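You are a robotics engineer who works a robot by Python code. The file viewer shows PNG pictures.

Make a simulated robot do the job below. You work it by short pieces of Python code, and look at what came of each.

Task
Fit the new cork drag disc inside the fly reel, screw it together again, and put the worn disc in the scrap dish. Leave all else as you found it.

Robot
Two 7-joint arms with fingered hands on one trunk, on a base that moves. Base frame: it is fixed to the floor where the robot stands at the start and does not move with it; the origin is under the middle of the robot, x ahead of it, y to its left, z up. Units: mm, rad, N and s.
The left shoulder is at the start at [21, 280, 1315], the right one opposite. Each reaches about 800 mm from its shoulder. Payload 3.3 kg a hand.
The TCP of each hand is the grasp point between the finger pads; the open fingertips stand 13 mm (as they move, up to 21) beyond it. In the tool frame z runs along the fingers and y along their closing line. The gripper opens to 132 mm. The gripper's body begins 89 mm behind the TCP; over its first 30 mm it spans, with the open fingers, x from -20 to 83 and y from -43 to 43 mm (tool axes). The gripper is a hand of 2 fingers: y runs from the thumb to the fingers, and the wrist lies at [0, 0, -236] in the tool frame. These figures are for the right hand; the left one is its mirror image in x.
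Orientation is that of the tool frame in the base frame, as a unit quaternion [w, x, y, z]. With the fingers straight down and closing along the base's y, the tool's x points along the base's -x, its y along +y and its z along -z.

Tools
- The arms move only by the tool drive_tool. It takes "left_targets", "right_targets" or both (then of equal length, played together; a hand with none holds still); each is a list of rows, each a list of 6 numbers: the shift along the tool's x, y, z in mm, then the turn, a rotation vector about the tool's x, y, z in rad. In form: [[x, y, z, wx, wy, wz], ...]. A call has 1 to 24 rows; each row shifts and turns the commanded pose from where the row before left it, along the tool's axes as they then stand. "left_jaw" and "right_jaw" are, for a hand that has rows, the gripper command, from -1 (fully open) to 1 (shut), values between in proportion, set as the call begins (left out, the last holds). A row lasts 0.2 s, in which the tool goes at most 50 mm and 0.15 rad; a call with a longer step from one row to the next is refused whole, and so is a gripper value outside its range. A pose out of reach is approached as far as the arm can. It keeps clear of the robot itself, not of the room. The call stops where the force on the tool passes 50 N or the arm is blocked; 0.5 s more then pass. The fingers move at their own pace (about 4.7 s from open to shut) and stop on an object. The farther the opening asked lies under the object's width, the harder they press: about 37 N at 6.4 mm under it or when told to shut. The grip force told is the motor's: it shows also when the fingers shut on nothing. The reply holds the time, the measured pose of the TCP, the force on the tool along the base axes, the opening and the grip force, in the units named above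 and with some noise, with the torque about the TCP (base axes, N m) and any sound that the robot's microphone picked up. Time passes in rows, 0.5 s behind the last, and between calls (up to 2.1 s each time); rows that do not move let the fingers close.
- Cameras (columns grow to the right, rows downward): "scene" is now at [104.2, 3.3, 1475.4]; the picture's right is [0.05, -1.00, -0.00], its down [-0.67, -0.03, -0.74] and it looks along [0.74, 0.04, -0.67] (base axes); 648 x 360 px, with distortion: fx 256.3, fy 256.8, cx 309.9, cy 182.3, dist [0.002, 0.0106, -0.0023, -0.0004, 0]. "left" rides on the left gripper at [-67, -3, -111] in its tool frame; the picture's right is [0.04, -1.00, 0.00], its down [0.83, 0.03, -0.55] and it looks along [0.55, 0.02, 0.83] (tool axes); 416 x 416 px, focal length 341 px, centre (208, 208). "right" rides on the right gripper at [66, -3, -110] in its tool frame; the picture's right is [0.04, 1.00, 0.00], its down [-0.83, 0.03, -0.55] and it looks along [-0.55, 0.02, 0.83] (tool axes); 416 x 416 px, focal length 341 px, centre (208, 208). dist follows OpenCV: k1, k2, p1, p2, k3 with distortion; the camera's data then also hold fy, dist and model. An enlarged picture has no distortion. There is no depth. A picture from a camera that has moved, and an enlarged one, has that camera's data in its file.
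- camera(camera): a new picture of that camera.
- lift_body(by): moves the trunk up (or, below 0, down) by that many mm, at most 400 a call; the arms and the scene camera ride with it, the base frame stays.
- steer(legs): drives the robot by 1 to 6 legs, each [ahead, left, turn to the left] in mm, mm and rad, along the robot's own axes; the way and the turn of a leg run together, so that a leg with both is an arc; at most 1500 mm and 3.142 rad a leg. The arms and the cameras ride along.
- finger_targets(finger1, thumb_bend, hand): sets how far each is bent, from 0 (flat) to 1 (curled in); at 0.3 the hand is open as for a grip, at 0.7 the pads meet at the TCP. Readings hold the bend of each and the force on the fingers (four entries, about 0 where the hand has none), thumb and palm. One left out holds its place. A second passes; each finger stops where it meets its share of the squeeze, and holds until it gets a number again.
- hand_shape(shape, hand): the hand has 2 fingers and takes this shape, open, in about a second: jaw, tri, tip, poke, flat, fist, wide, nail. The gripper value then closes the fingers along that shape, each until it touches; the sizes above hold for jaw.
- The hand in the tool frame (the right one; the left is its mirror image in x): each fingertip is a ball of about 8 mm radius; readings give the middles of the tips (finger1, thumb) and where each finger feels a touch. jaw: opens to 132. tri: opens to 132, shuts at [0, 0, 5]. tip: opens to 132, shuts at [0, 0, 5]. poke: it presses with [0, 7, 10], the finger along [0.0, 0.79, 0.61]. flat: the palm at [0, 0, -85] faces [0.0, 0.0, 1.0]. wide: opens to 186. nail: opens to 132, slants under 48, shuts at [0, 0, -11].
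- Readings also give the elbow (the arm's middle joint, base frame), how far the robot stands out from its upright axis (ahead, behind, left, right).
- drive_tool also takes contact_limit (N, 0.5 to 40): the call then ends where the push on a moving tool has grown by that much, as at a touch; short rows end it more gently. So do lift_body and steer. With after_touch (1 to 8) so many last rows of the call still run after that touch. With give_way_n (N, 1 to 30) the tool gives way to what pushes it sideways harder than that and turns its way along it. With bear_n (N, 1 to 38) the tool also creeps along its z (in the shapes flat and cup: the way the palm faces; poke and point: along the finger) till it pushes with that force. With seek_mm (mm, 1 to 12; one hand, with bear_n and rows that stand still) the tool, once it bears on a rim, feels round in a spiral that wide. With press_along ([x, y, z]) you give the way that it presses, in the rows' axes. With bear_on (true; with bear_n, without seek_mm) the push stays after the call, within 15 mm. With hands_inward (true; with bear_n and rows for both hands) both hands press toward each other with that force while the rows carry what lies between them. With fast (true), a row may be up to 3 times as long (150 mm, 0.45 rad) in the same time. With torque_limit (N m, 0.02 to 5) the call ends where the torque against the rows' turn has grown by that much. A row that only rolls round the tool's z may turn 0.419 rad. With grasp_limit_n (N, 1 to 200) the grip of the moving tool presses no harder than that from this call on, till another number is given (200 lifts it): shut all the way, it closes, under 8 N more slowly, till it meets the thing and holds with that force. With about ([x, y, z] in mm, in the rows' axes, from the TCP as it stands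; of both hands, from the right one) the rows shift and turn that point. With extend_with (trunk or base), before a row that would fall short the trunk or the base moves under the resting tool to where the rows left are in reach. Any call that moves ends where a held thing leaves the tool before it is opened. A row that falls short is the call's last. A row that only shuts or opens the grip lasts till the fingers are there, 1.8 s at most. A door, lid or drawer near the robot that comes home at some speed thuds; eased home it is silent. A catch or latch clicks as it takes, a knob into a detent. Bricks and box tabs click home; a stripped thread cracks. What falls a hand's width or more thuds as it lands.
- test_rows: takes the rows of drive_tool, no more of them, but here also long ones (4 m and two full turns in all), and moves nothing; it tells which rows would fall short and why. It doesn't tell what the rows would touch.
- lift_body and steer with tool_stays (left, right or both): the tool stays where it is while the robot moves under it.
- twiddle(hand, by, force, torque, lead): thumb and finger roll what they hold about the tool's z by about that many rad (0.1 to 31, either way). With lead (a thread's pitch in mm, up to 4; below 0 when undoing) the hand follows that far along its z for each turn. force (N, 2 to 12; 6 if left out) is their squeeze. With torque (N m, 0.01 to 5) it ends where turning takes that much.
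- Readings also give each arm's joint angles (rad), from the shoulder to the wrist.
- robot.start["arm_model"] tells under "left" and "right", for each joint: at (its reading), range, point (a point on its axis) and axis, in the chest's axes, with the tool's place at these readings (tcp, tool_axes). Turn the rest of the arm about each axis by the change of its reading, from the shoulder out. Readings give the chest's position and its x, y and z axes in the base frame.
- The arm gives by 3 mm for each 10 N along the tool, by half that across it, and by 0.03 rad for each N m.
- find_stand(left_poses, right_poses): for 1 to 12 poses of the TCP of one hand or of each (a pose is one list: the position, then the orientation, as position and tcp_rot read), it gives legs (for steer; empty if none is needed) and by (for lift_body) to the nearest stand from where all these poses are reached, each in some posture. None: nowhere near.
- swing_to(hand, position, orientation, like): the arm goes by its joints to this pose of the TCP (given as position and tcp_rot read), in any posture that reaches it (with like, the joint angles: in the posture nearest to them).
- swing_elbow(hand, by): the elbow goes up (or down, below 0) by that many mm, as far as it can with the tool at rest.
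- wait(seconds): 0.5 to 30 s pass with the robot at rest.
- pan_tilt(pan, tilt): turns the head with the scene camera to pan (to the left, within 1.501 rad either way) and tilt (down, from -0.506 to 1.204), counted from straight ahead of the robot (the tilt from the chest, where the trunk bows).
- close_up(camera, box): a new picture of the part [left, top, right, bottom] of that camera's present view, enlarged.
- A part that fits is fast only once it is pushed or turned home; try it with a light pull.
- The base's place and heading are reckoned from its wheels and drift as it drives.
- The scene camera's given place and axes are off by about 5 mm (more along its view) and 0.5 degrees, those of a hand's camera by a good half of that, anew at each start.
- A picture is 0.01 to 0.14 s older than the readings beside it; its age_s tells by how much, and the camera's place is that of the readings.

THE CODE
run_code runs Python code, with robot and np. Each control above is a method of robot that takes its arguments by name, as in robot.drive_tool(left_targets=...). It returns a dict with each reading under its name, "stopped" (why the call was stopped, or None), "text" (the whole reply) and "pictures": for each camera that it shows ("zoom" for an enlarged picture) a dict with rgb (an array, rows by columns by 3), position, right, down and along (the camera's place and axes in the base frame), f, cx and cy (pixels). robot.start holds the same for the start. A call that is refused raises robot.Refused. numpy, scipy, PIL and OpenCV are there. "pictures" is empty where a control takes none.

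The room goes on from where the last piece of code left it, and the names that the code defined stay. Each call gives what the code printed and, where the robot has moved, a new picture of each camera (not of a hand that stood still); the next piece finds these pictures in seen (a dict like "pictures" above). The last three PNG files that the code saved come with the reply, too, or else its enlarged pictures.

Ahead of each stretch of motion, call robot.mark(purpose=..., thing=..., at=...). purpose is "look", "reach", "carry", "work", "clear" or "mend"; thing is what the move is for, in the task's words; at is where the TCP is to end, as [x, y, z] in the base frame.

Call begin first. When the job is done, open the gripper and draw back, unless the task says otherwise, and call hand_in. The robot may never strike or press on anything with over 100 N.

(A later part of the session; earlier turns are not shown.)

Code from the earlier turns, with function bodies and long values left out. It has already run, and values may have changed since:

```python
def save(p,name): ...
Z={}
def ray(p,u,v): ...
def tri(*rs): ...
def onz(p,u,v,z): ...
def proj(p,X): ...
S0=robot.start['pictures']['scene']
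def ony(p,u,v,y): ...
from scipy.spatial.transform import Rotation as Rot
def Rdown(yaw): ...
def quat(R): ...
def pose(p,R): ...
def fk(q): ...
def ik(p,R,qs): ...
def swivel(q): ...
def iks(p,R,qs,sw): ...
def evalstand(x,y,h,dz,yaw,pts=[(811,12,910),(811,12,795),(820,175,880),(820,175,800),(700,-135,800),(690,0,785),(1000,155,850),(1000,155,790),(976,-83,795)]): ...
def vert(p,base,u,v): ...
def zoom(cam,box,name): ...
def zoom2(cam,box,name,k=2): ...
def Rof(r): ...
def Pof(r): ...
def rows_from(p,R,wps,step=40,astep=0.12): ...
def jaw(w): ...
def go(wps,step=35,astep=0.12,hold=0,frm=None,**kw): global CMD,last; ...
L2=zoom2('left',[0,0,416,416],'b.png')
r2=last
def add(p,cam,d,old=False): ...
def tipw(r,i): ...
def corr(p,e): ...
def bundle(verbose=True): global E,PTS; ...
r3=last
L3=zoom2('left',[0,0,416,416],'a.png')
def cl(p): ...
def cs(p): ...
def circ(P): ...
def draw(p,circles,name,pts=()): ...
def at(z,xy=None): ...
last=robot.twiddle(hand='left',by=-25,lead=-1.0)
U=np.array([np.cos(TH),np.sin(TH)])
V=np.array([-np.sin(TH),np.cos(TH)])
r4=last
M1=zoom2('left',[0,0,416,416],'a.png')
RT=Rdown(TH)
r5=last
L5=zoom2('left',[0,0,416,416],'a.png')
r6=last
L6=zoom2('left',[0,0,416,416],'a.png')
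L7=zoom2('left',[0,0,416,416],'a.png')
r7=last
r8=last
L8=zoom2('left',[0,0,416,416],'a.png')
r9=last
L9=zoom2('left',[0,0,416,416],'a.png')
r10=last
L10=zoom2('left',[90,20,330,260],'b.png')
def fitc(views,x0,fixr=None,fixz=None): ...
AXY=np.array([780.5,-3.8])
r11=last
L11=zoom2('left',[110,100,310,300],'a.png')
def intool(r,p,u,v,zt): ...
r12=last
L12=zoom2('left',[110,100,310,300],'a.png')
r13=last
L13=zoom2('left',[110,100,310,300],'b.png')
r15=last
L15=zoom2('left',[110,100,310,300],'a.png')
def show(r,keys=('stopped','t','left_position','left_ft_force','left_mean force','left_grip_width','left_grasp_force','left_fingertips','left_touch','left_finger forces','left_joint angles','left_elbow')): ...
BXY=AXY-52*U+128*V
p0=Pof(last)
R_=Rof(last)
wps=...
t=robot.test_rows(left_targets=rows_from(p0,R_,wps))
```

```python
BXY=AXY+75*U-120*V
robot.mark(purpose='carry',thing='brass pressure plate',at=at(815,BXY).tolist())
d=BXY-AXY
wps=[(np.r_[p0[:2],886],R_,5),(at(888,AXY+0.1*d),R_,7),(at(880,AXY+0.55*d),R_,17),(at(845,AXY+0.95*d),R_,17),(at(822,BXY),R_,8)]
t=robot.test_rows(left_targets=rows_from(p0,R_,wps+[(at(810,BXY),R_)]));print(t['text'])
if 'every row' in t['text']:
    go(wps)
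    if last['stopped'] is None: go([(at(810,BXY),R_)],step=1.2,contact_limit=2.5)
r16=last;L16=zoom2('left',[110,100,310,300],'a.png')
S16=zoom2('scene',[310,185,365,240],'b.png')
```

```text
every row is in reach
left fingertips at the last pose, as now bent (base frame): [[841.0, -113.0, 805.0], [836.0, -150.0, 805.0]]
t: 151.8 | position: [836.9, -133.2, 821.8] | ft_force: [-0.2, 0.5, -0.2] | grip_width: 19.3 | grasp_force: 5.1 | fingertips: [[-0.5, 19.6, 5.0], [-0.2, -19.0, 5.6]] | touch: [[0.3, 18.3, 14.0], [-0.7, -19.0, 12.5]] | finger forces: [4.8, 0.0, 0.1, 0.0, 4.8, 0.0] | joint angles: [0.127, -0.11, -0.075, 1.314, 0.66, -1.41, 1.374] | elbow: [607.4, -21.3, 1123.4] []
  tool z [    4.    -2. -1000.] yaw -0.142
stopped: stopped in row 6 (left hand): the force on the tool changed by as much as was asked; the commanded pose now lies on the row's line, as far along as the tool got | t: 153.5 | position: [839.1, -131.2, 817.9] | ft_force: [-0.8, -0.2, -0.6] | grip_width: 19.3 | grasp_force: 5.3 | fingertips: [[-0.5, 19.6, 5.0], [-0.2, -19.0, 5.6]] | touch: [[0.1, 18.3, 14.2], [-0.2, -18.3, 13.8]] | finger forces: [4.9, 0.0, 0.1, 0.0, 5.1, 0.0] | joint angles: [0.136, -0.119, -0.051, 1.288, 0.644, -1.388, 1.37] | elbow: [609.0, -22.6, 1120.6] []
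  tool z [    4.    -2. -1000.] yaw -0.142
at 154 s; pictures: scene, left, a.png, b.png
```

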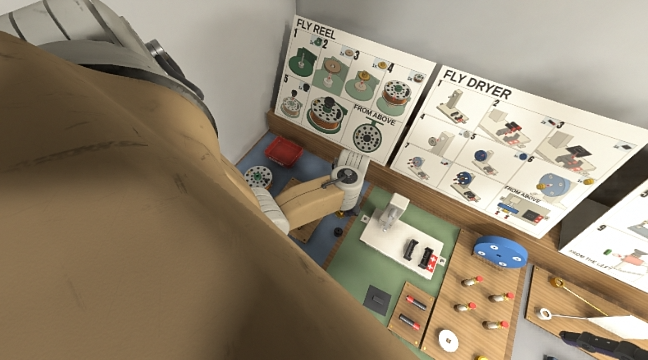

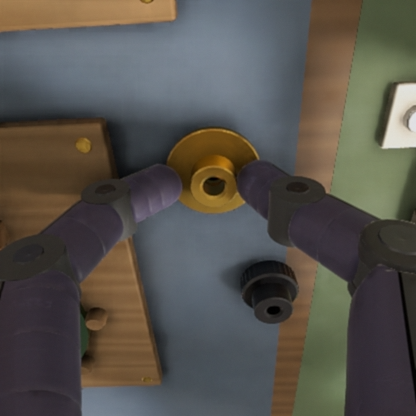

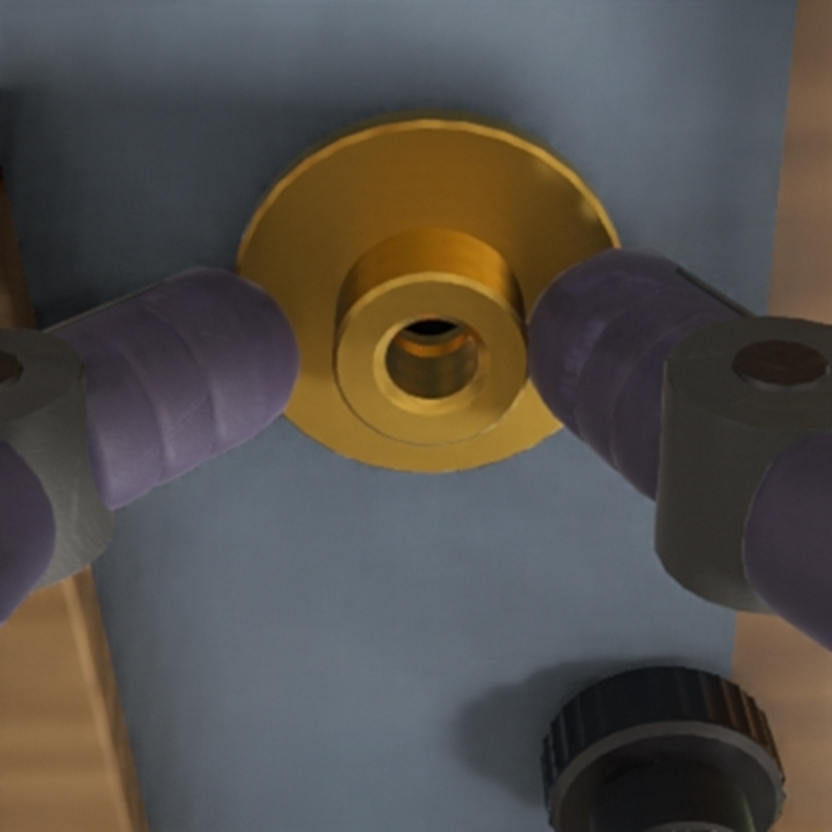

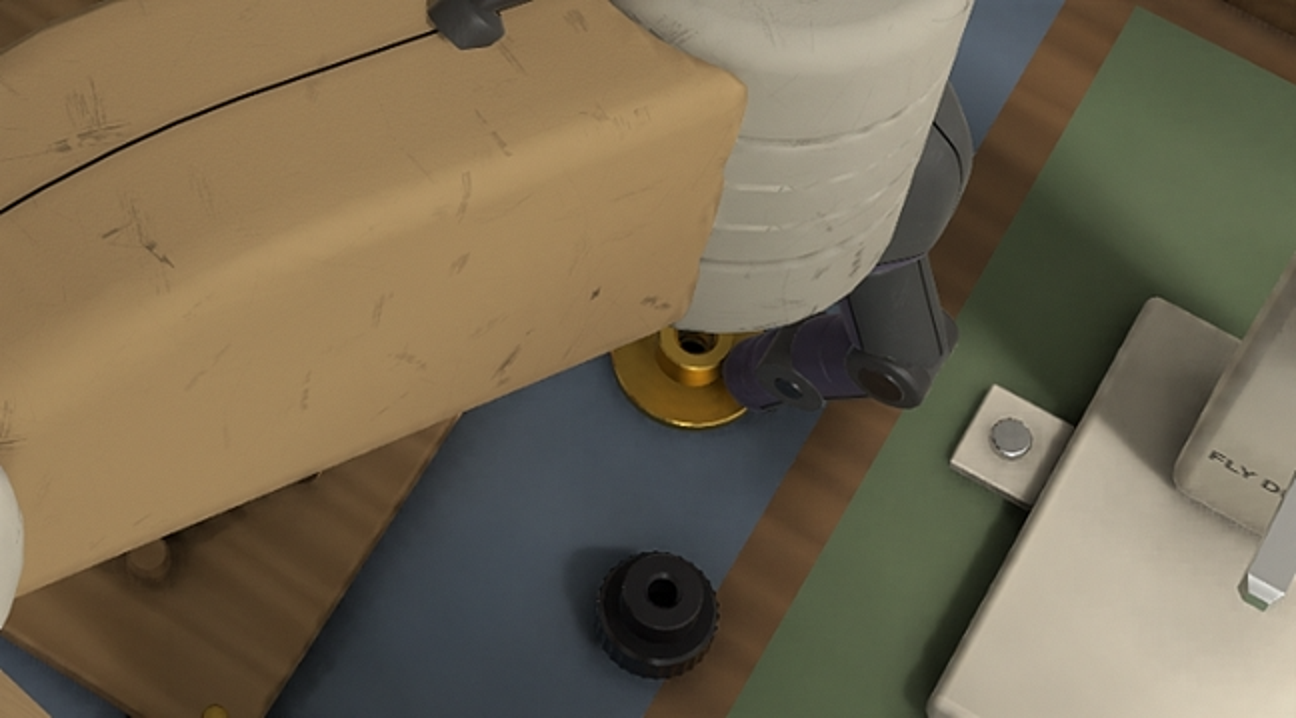

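```python
robot.mark(purpose='clear',thing='brass pressure plate',at=at(850,BXY).tolist())
go([(Pof(last)+[0,0,-0.5],Rof(last))],hold=1,left_jaw=jaw(30))
r17=last;L17=zoom2('left',[110,100,350,340],'a.png')
robot.mark(purpose='reach',thing='worn disc',at=at(829).tolist())
go([(at(850,BXY),RT,14),(at(888,AXY+0.6*d),RT,25),(at(890,AXY+0.1*d),RT,25),(at(868),RT,14),(at(842),RT,9)],left_jaw=jaw(52))
r18=last;L18=zoom2('left',[90,60,330,300],'b.png')
S18=zoom2('scene',[275,193,317,227],'c.png')
```

```text
t: 154.7 | position: [838.9, -131.2, 817.8] | ft_force: [-0.3, 0.7, 0.0] | grip_width: 31.0 | grasp_force: 0.1 | fingertips: [[0.5, 22.5, 5.2], [-0.3, -23.9, 4.8]] | finger forces: [0.0, 0.0, 0.1, 0.0, 0.0, 0.0] | joint angles: [0.136, -0.119, -0.051, 1.288, 0.644, -1.386, 1.37] | elbow: [609.0, -22.6, 1120.6] []
  tool z [    4.    -2. -1000.] yaw -0.142
t: 157.9 | position: [781.1, -4.3, 840.1] | ft_force: [0.9, 0.5, 0.6] | grip_width: 52.3 | grasp_force: 0.0 | fingertips: [[-0.3, 33.9, 4.5], [-0.2, -34.3, 5.0]] | finger forces: [0.0, 0.0, 0.1, 0.1, 0.0, 0.1] | joint angles: [-0.208, -0.065, 0.115, 1.758, 0.805, -1.52, 1.018] | elbow: [532.5, 41.7, 1115.6] []
  tool z [    2.    -0. -1000.] yaw -0.13
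at 158 s; pictures: scene, left, a.png, b.png, c.png
```

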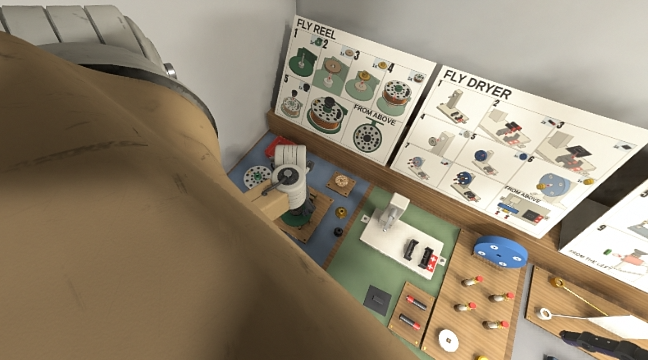

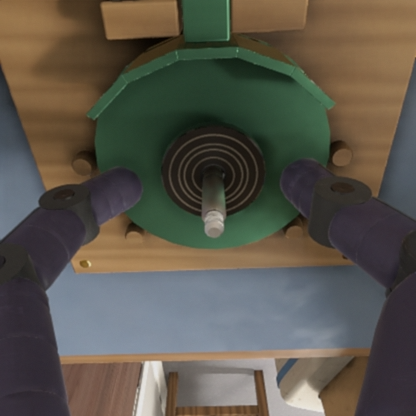

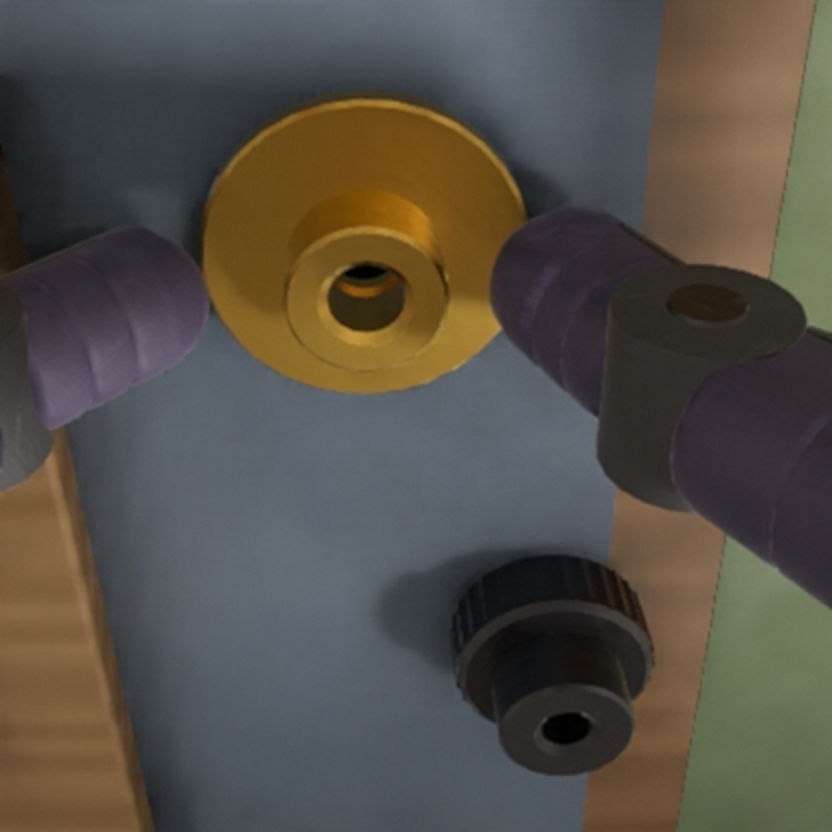

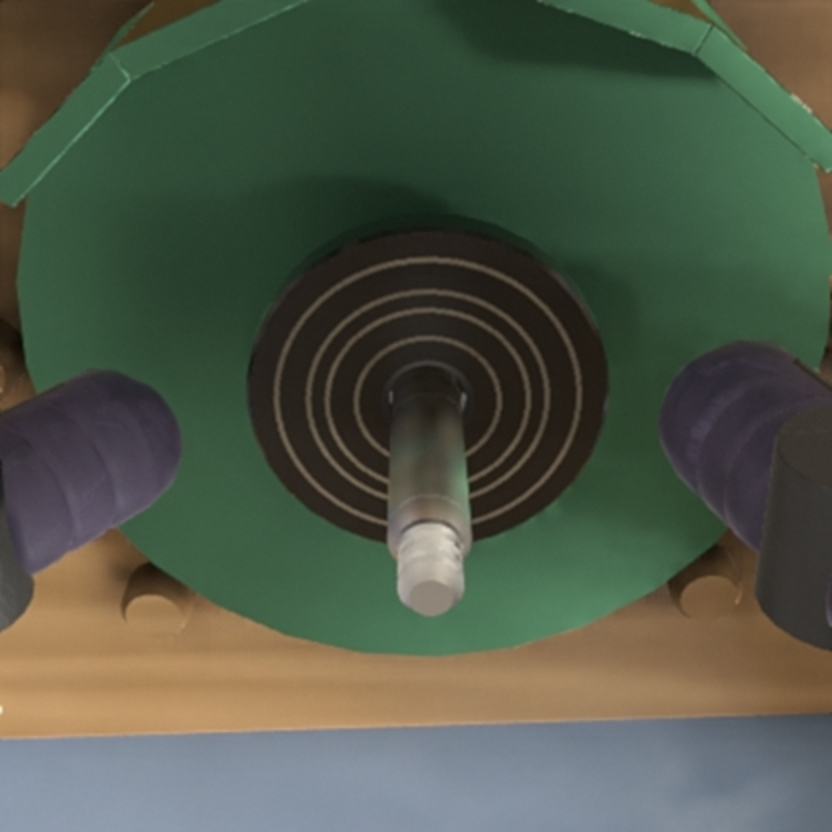

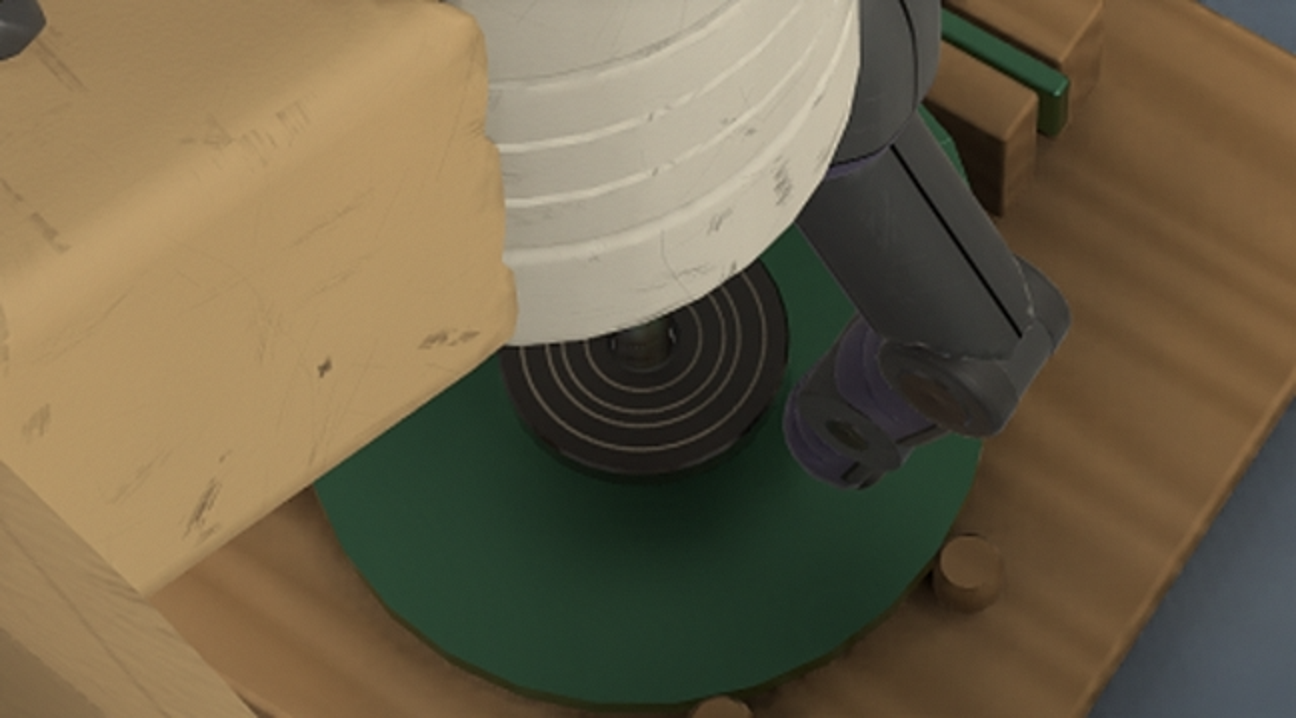

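```python
prs=[(r2,L2),(r3,L3),(r5,L5),(r6,L6),(r7,L7),(r8,L8),(r10,L10),(r11,L11),(r12,L12),(r13,L13),(r15,L15),(r16,L16),(r17,L17),(r18,L18)]
TP=[];TR=[]
for r,p in prs:
    R=Rof(r);TP.append(R.T@(p['position']-Pof(r)));TR.append(R.T@np.array([p['right'],p['down'],p['along']]).T)
    print(TP[-1],(TR[-1][:,2]*1000).round(),p['f'],p['cx'],p['cy'],proj(cl(p),tipw(r,0)),proj(cl(p),tipw(r,1)))
TPm=np.median(TP,0);TRm=Rot.from_matrix(np.array(TR)).mean().as_matrix()
def tcam(p):
    q=dict(p);q['position']=TPm;q['right'],q['down'],q['along']=TRm.T;return corr(q,E['l'])
print(fitc([(tcam(L18),[(276,395),(580,388),(428,260),(386,520),(470,518)])],[0,0,14,17],fixz=13.8))
print(fitc([(cl(L18),[(276,395),(580,388),(428,260),(386,520),(470,518)]),(cs(S18),[(766,345),(645,451),(521,350)])],[780,-4,826,17]))
print(vert(tcam(L18),[0,0,0],431,597),onz(tcam(L18),431,597,-21.5))
```

```text
[ -67.63   -2.57 -112.84] [552.  23. 834.] 681.2 416.0 416.0 [263.01 380.87] [590.78 367.2 ]
[ -65.58   -2.99 -112.53] [552.  24. 834.] 681.2 416.0 416.0 [252.98 373.1 ] [590.58 358.55]
[ -68.28   -1.54 -110.79] [552.  24. 834.] 681.2 416.0 416.0 [115.03 392.87] [764.3  372.25]
[ -69.12   -2.35 -112.23] [554.  20. 832.] 681.2 416.0 416.0 [194.72 388.72] [698.42 374.19]
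[ -66.58   -1.5  -111.64] [552.  19. 834.] 681.2 416.0 416.0 [194.99 380.75] [706.2  365.69]
[ -68.68   -2.3  -110.84] [552.  21. 834.] 681.2 416.0 416.0 [193.31 391.63] [697.72 379.53]
[ -66.1    -2.05 -111.11] [552.  25. 834.] 1180.6 409.0 651.8 [224.56 583.06] [650.44 571.12]
[ -68.95   -2.31 -110.98] [554.  23. 832.] 1416.8 407.6 449.2 [199.   389.22] [652.47 369.88]
[ -68.75   -2.42 -111.11] [553.  23. 833.] 1416.8 407.6 449.2 [209.09 388.82] [630.47 370.88]
[ -67.06   -1.77 -111.52] [554.  20. 832.] 1416.8 407.6 449.2 [210.92 366.96] [634.42 350.56]
[ -66.33   -2.38 -111.02] [554.  23. 832.] 1416.8 407.6 449.2 [206.2  362.41] [632.36 345.99]
[ -68.14   -0.91 -111.12] [553.  21. 833.] 1416.8 407.6 449.2 [222.17 381.8 ] [644.83 365.25]
[ -68.26   -0.99 -111.22] [553.  21. 833.] 1180.6 339.8 374.4 [159.97 326.53] [582.88 306.18]
[ -66.7    -2.38 -111.77] [552.  21. 833.] 1180.6 409.0 513.0 [109.52 452.69] [734.71 426.29]
(array([-1.55, -0.83, 14.  , 17.23]), 0.17)
(array([780.78,  -5.41, 825.64,  17.48]), 0.19)
(array([  0.  ,  -0.31, -20.84]), [0.31, 0.31]) [ -0.5   -0.64 -21.5 ]
at 158 s; pictures: none, as the robot has not moved
```

```python
def wcam(r,p):
    q=dict(p);R=Rof(r);q['position']=Pof(r)+R@TPm;q['right'],q['down'],q['along']=(R@TRm).T;return corr(q,E['l'])
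def campose(p):
    B=np.array([p['right'],p['down'],p['along']]).T;R=Rot.from_matrix(B@TRm.T).as_matrix();return p['position']-R@TPm,R
for r,p,obs in [(r3,L3,dict(nl=(112,260),nr=(491,468))),(r4,M1,dict(nr=(167,309),fr=(650,305))),(r5,L5,dict(nl=(206,449),nr=(660,433))),(r6,L6,dict(nl=(179,536),nr=(708,516))),(r8,L8,dict(nl=(783,636))),(r9,L9,dict(nl=(785,638)))]:
    for k,uv in obs.items(): print(k,(onz(cl(p),*uv,807.1)-PTS[k])[:2],(onz(wcam(r,p),*uv,807.1)-PTS[k])[:2])
for r,p in prs: 
    P,R=campose(p);print(Pof(r),P,(R[:,2]*1000).round(),(Rof(r)[:,2]*1000).round())
```

```text
nl [-0.14  0.03] [2.44 0.93]
nr [-0.3  0.2] [2.22 2.05]
nr [1.05 0.88] [-0.08  2.18]
fr [1.02 1.06] [-0.82  2.4 ]
nl [ 2.56 -0.84] [ 1.53 -1.89]
nr [2.23 0.23] [ 0.96 -1.21]
nl [-0.63 -0.19] [-0.71 -0.34]
nr [-0.75 -0.88] [-0.31  0.2 ]
nl [-0.01 -0.6 ] [-1.64 -0.43]
nl [-2.06 -1.19] [-0.27 -1.45]
[894.7 -91.3 962.2] [894.53 -91.47 963.82] [   -1.     4. -1000.] [   -2.     2. -1000.]
[780.1  -3.1 898.2] [778.38  -4.57 899.52] [    0.     0. -1000.] [    0.    -2. -1000.]
[780.6  -4.7 876.1] [781.26  -3.69 875.65] [    1.     0. -1000.] [   -0.    -2. -1000.]
[780.2  -2.7 838.8] [781.22  -3.17 839.96] [    5.     3. -1000.] [    6.     6. -1000.]
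[782.1  -2.6 864.1] [781.01  -1.98 864.48] [    7.     2. -1000.] [    6.     6. -1000.]
[831.6 156.2 823.3] [832.48 155.93 822.9 ] [    5.     1. -1000.] [    4.     2. -1000.]
[783.   -3.4 880.1] [781.45  -2.53 879.98] [   -4.     4. -1000.] [   -6.     2. -1000.]
[779.8  -3.5 843.2] [780.7   -3.54 843.12] [    4.    -3. -1000.] [    6.    -2. -1000.]
[779.5  -3.6 843.7] [780.36  -3.73 843.64] [    4.    -3. -1000.] [    4.    -2. -1000.]
[781.4  -3.9 856.7] [780.43  -3.42 857.16] [    2.    -3. -1000.] [    4.    -2. -1000.]
[780.6  -5.  871.8] [778.84  -4.71 871.79] [    2.    -0. -1000.] [    4.    -2. -1000.]
[ 839.1 -131.2  817.9] [ 839.54 -129.98  817.85] [    4.    -3. -1000.] [    4.    -2. -1000.]
[ 838.9 -131.2  817.8] [ 839.44 -130.07  817.84] [    4.    -3. -1000.] [    4.    -2. -1000.]
[781.1  -4.3 840.1] [779.92  -4.39 840.67] [    2.    -2. -1000.] [    2.    -0. -1000.]
at 158 s; pictures: none, as the robot has not moved
```

```python
def rel(d,n=1,hold=0,rv=(0,0,0),**kw):
    global last
    last=robot.drive_tool(left_targets=[[float(a)/n for a in list(d)+list(rv)]]*n+[[0.]*6]*hold,**kw);show(last);return last
rel((-0.5,-0.6,12.3),5,contact_limit=3)
rel((0,0,0),4,left_jaw=1.0,grasp_limit_n=5)
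r19=last;L19=zoom2('left',[90,60,330,300],'a.png')
```

```text
t: 159.2 | position: [779.6, -4.8, 828.9] | ft_force: [-0.6, -0.3, 1.0] | grip_width: 52.3 | grasp_force: 0.0 | fingertips: [[-0.3, 33.9, 4.5], [-0.2, -34.3, 5.0]] | finger forces: [0.0, 0.0, 0.1, 0.0, 0.1, 0.1] | joint angles: [-0.192, -0.117, 0.18, 1.707, 0.77, -1.461, 0.983] | elbow: [529.0, 31.9, 1115.7] []
  tool z [    4.    -0. -1000.] yaw -0.13
t: 160.8 | position: [779.4, -5.0, 828.9] | ft_force: [-0.2, -0.4, 0.1] | mean force: [-0.08, -0.13, 0.2] | grip_width: 37.6 | grasp_force: 5.5 | fingertips: [[0.2, 26.8, 4.8], [0.0, -27.5, 5.0]] | touch: [[-1.4, 20.4, 5.2], [0.2, -20.7, 4.7]] | finger forces: [4.7, 0.1, 0.0, 0.0, 4.7, 0.1] | joint angles: [-0.192, -0.117, 0.178, 1.709, 0.77, -1.461, 0.983] | elbow: [529.0, 31.9, 1115.7] []
  tool z [    4.    -0. -1000.] yaw -0.13
at 161 s; pictures: scene, left, a.png
```

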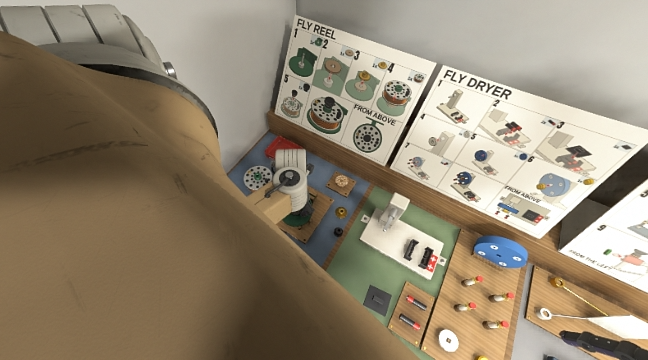

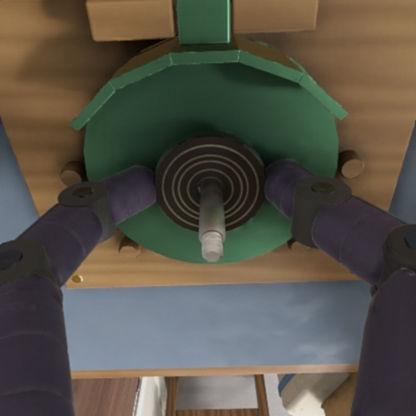

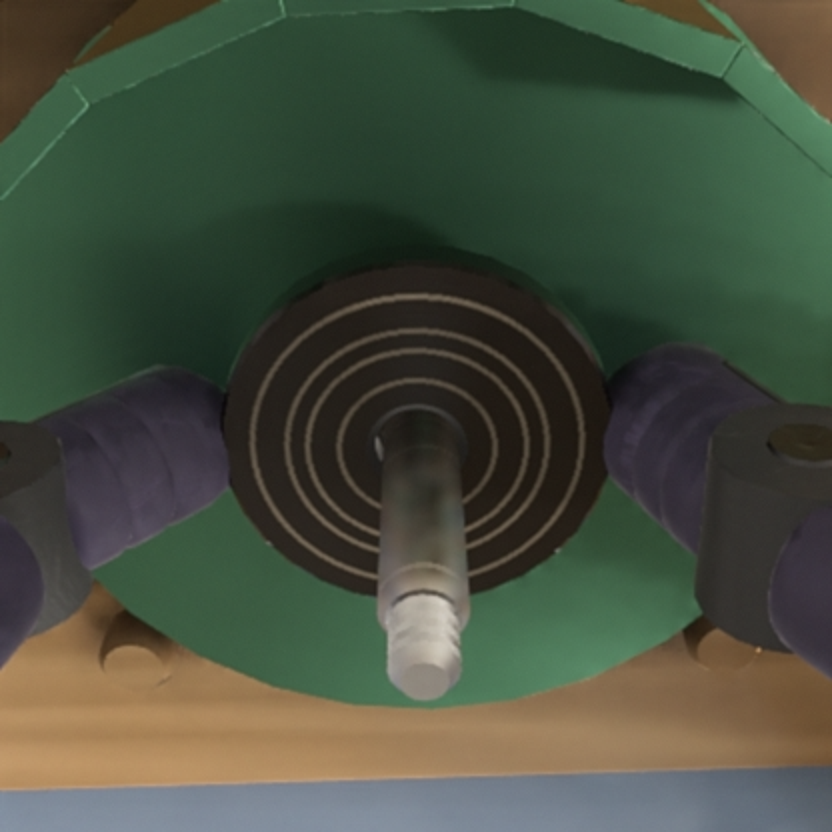

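```python
def old2new(P): return P-(np.array([-5.35,3.1,0])+np.cross([0,0,5.75e-3],P-[412,-193,0]))
def uv_(P): return np.array([(P[:2]-AXY)@U,(P[:2]-AXY)@V,P[2]])
b=onz(cs(Z['c']),300,328,800);rim=vert(cs(Z['c']),b,297,256)[0][2];print('rim',rim)
C=[old2new(onz(cs(Z['c']),*uv,rim)) for uv in [(186,61),(531,98),(468,278),(100,235)]]
print([uv_(c) for c in C]);DXY=np.mean(C,0)[:2];print(DXY)
b=onz(cs(Z['l']),93,222,800);t=vert(cs(Z['l']),b,87,160)[0];print('ledge',uv_(old2new(t)))
print('poster',[uv_(old2new(onz(cs(Z['l']),*uv,t[2]))) for uv in [(114,155),(516,194)]]);print('peg',uv_(PTS['peg']))
DP=DXY-10*U
p0=Pof(last);d=DP-AXY
wps=[(p0+[0,0,54],Rof(last),7),(at(892,AXY+0.1*d),RT,20),(at(892,AXY+0.85*d),RT,32),(at(862,DP),RT,22)]
t=robot.test_rows(left_targets=rows_from(p0,Rof(last),wps+[(at(818,DP),RT)]));print(t['text'])
robot.mark(purpose='carry',thing='worn disc',at=at(820,DP).tolist())
go(wps[:1])
r20=last;L20=zoom2('left',[90,60,330,300],'a.png');S20=zoom2('scene',[270,188,322,232],'b.png')
```

```text
rim 827.050992091949
[array([210.36, 214.51, 827.05]), array([211.81, 104.88, 827.05]), array([121.15, 104.55, 827.05]), array([120.29, 214.88, 827.05])]
[966.39 132.12]
ledge [235.64 278.49 879.22]
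poster [array([251.23, 252.38, 879.22]), array([ 259.12, -170.89,  879.22])]
peg [166.49 -71.02 827.2 ]
every row is in reach
left fingertips at the last pose, as now bent (base frame): [[961.0, 160.0, 811.0], [954.0, 107.0, 811.0]]
t: 162.9 | position: [780.2, -5.4, 881.5] | ft_force: [-0.2, 0.5, 0.0] | grip_width: 37.4 | grasp_force: 5.0 | fingertips: [[0.2, 26.8, 4.8], [0.0, -27.5, 5.0]] | touch: [[-1.5, 20.8, 5.3], [0.0, -20.7, 5.7]] | finger forces: [4.7, 0.0, 0.1, 0.0, 4.7, 0.1] | joint angles: [-0.25, 0.126, -0.068, 1.925, 0.866, -1.714, 1.187] | elbow: [544.7, 91.0, 1121.5] []
  tool z [   -2.    -2. -1000.] yaw -0.13
at 163 s; pictures: scene, left, a.png, b.png
```

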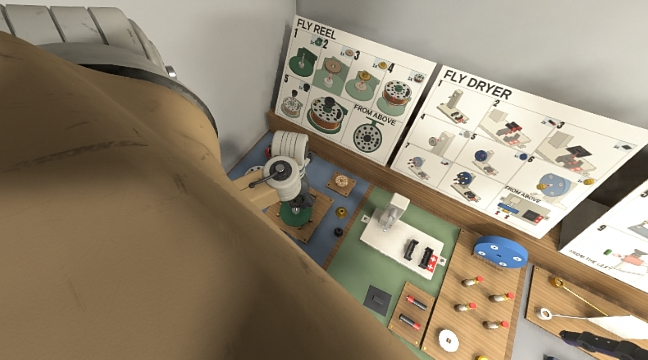

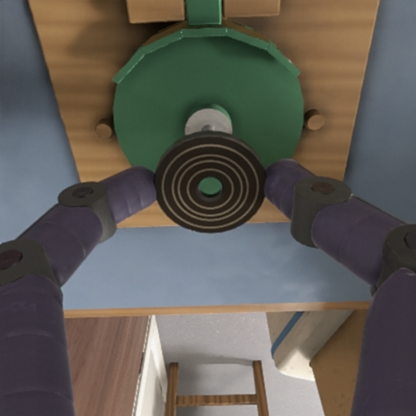

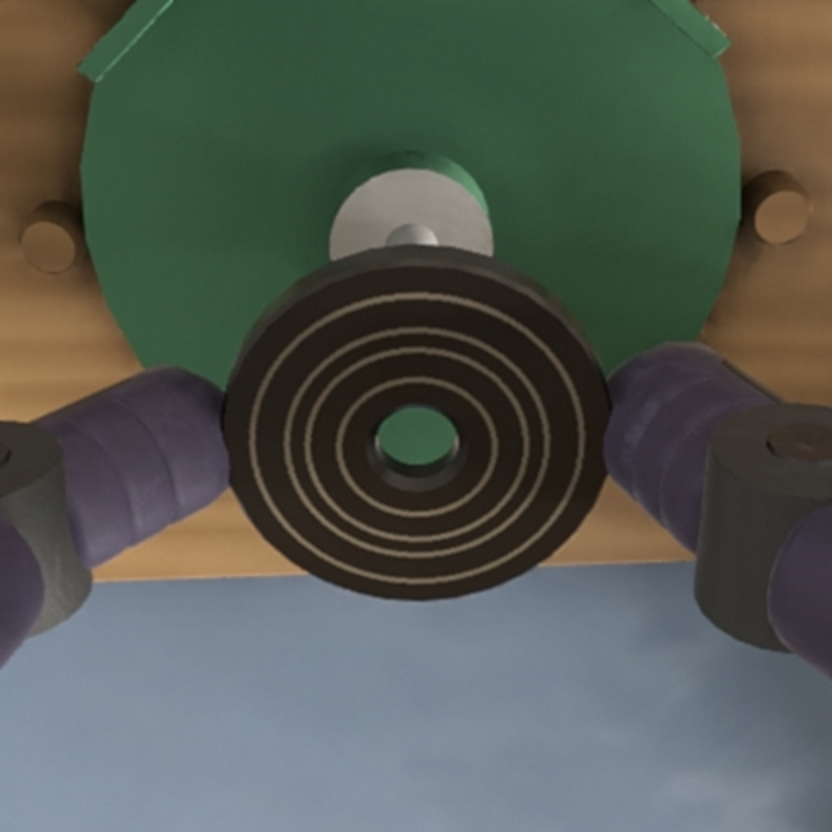

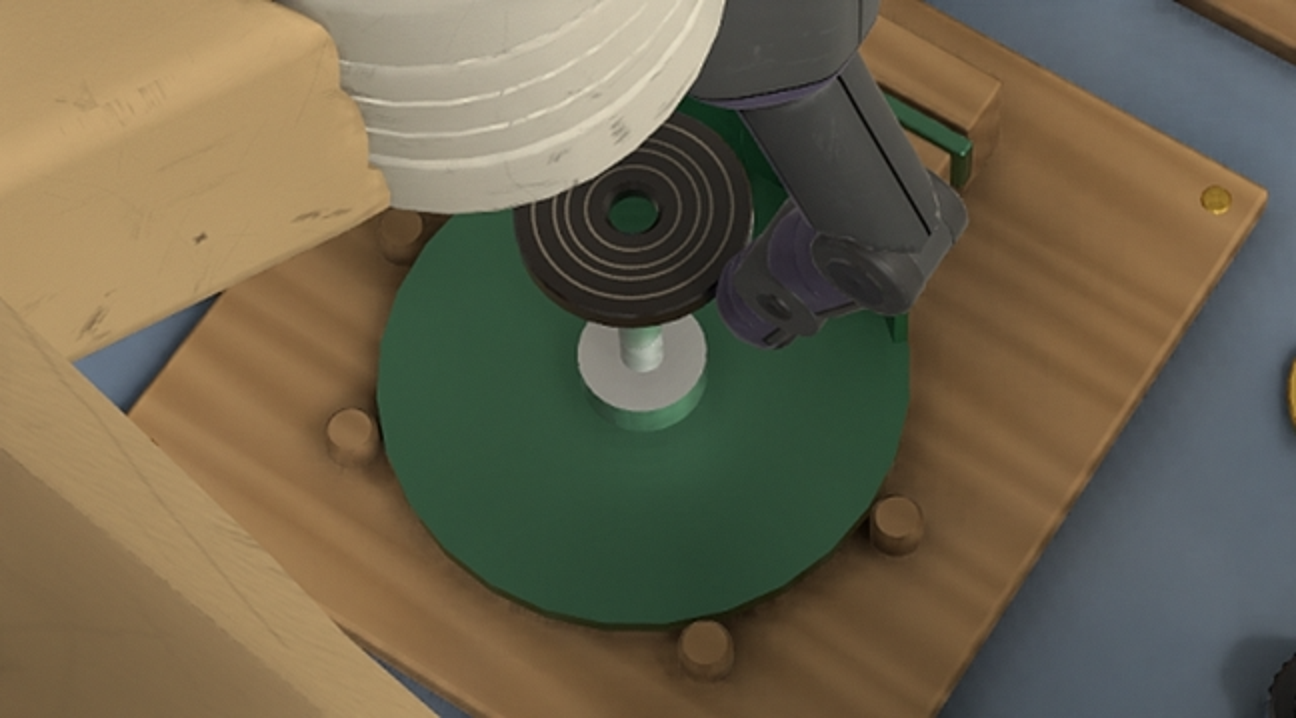

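```python
Sp=zoom2('scene',[255,0,445,180],'c.png')
SF=seen['scene']
print('poster top',uv_(tri(ray(cs(S0),273,58),ray(cs(SF),294,15))[0]),uv_(tri(ray(cs(S0),379,64),ray(cs(SF),436,65))[0]))
print('poster foot',uv_(tri(ray(cs(S0),268,134),ray(cs(SF),274,113))[0]),uv_(tri(ray(cs(S0),368,144),ray(cs(SF),388,167))[0]))
DP=AXY+153*U+160*V;d=DP-AXY
go([(at(892,AXY+0.1*d),RT,20),(at(892,AXY+0.85*d),RT,32),(at(856,DP),RT,22)])
r21=last;L21=zoom2('left',[0,0,416,416],'a.png');S21=zoom2('scene',[235,90,325,180],'b.png')
```

```text
poster top [ 410.02  264.09 1139.06] [ 397.49 -167.1  1146.16]
poster foot [261.95 266.44 867.26] [ 265.76 -174.06  867.99]
t: 166.1 | position: [954.9, 135.8, 857.0] | ft_force: [0.3, 0.5, 0.5] | grip_width: 37.4 | grasp_force: 4.8 | fingertips: [[0.2, 26.8, 4.8], [0.0, -27.5, 5.0]] | touch: [[-1.1, 21.1, 5.1], [-0.5, -21.2, 5.1]] | finger forces: [4.6, 0.0, 0.0, 0.0, 4.6, 0.0] | joint angles: [0.349, 0.209, 0.681, 1.086, 0.574, -1.461, 0.661] | elbow: [706.4, 49.9, 1147.0] []
  tool z [    2.    -2. -1000.] yaw -0.138
at 166 s; pictures: scene, left, c.png, a.png, b.png
```

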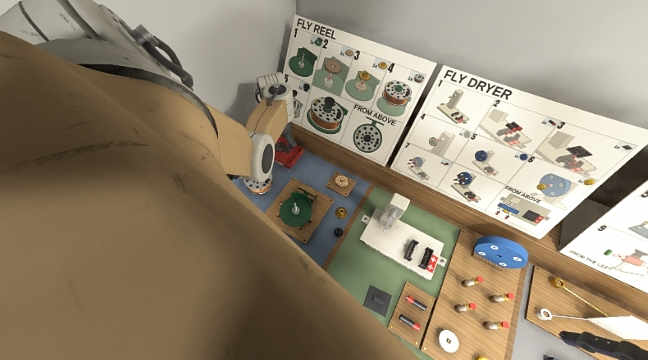

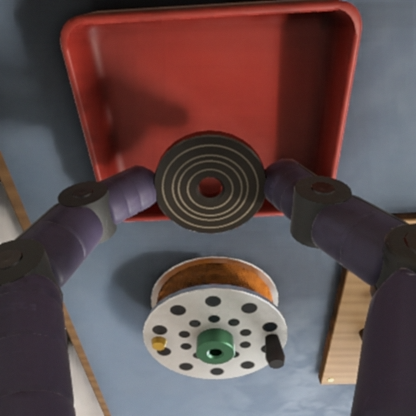

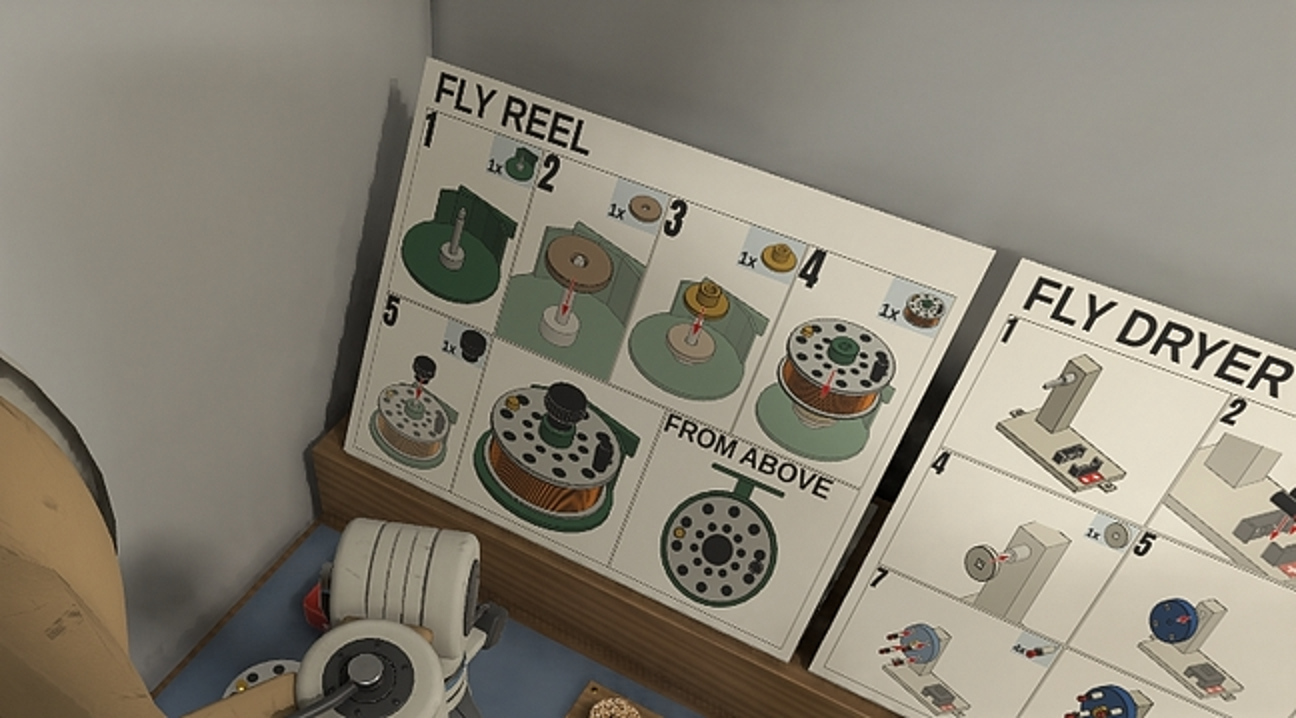

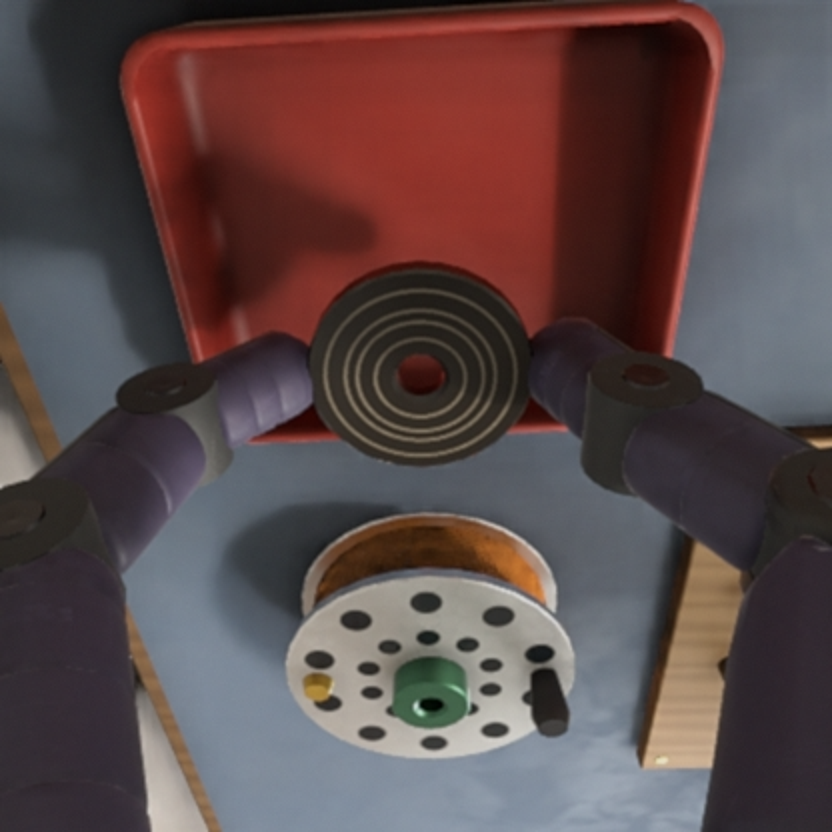

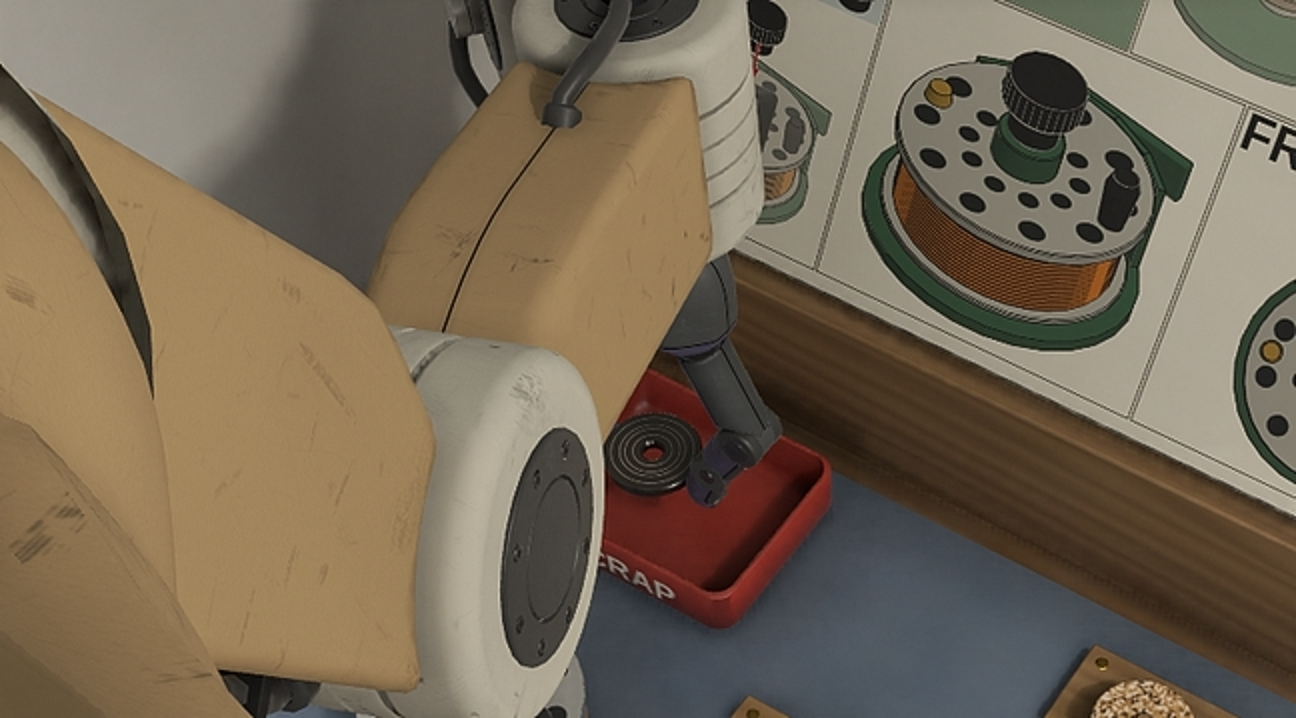

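```python
print([uv_(onz(cl(L21),*uv,827)) for uv in [(145,190),(700,190),(420,12),(300,443)]])
DP=AXY+161*U+160*V
go([(at(821,DP),RT)],step=5,contact_limit=3)
robot.mark(purpose='clear',thing='worn disc',at=at(860,DP).tolist())
rel((0,0,0),1,left_jaw=jaw(47))
r22=last;L22=zoom2('left',[0,0,416,416],'a.png')
NXY=PTS['peg'][:2].copy();d=NXY-DP
go([(at(858,DP),RT,13)])
robot.mark(purpose='reach',thing='new cork drag disc',at=at(826,NXY).tolist())
go([(at(872,DP+0.15*d),RT,25),(at(868,DP+0.9*d),RT,35),(at(846,NXY),RT,16)],left_jaw=jaw(54))
r23=last;L23=zoom2('left',[90,40,330,280],'b.png');S23=zoom2('scene',[260,125,370,205],'c.png')
```

```text
[array([183.95, 214.7 , 827.  ]), array([178.56, 105.15, 827.  ]), array([211.54, 158.97, 827.  ]), array([121.19, 192.92, 827.  ])]
t: 168.2 | position: [960.8, 131.9, 820.4] | ft_force: [-0.1, -0.9, 0.3] | grip_width: 37.4 | grasp_force: 4.9 | fingertips: [[0.2, 26.8, 4.8], [0.0, -27.5, 5.0]] | touch: [[-0.6, 21.2, 4.7], [-0.3, -21.7, 5.3]] | finger forces: [4.6, 0.0, 0.0, 0.0, 4.6, 0.1] | joint angles: [0.433, 0.23, 0.77, 0.829, 0.476, -1.26, 0.705] | elbow: [727.6, 48.7, 1164.4] []
  tool z [   -0.    -2. -1000.] yaw -0.132
t: 169.2 | position: [961.0, 131.8, 820.8] | ft_force: [0.3, -0.6, 1.0] | mean force: [-0.11, -0.06, 0.06] | grip_width: 46.0 | grasp_force: 0.1 | fingertips: [[0.3, 31.5, 4.7], [0.1, -32.1, 4.7]] | touch: [[0.1, 53.3, -7.1], None] | finger forces: [0.6, 0.0, 0.0, 0.0, 0.1, 0.0] | joint angles: [0.431, 0.229, 0.77, 0.833, 0.476, -1.26, 0.705] | elbow: [727.4, 49.7, 1158.4] []
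  tool z [    2.    -0. -1000.] yaw -0.132
t: 170.3 | position: [961.9, 134.0, 858.9] | ft_force: [0.0, -0.3, -0.9] | grip_width: 47.1 | grasp_force: 0.0 | fingertips: [[0.4, 32.6, 5.1], [0.1, -32.1, 4.7]] | finger forces: [0.0, 0.0, 0.0, 0.0, 0.0, 0.0] | joint angles: [0.379, 0.222, 0.679, 1.038, 0.579, -1.443, 0.665] | elbow: [717.4, 50.8, 1154.8] []
  tool z [    2.    -0. -1000.] yaw -0.132
t: 173.1 | position: [933.7, -97.8, 844.9] | ft_force: [-0.3, -0.1, 0.4] | grip_width: 53.1 | grasp_force: 0.0 | fingertips: [[0.0, 34.7, 5.5], [0.2, -34.7, 4.5]] | finger forces: [0.1, 0.1, 0.1, 0.0, 0.0, 0.1] | joint angles: [0.457, -0.08, 0.208, 0.976, 0.803, -1.342, 0.997] | elbow: [691.6, -49.8, 1158.2] []
  tool z [   -2.     6. -1000.] yaw -0.138
at 173 s; pictures: scene, left, a.png, b.png, c.png
```

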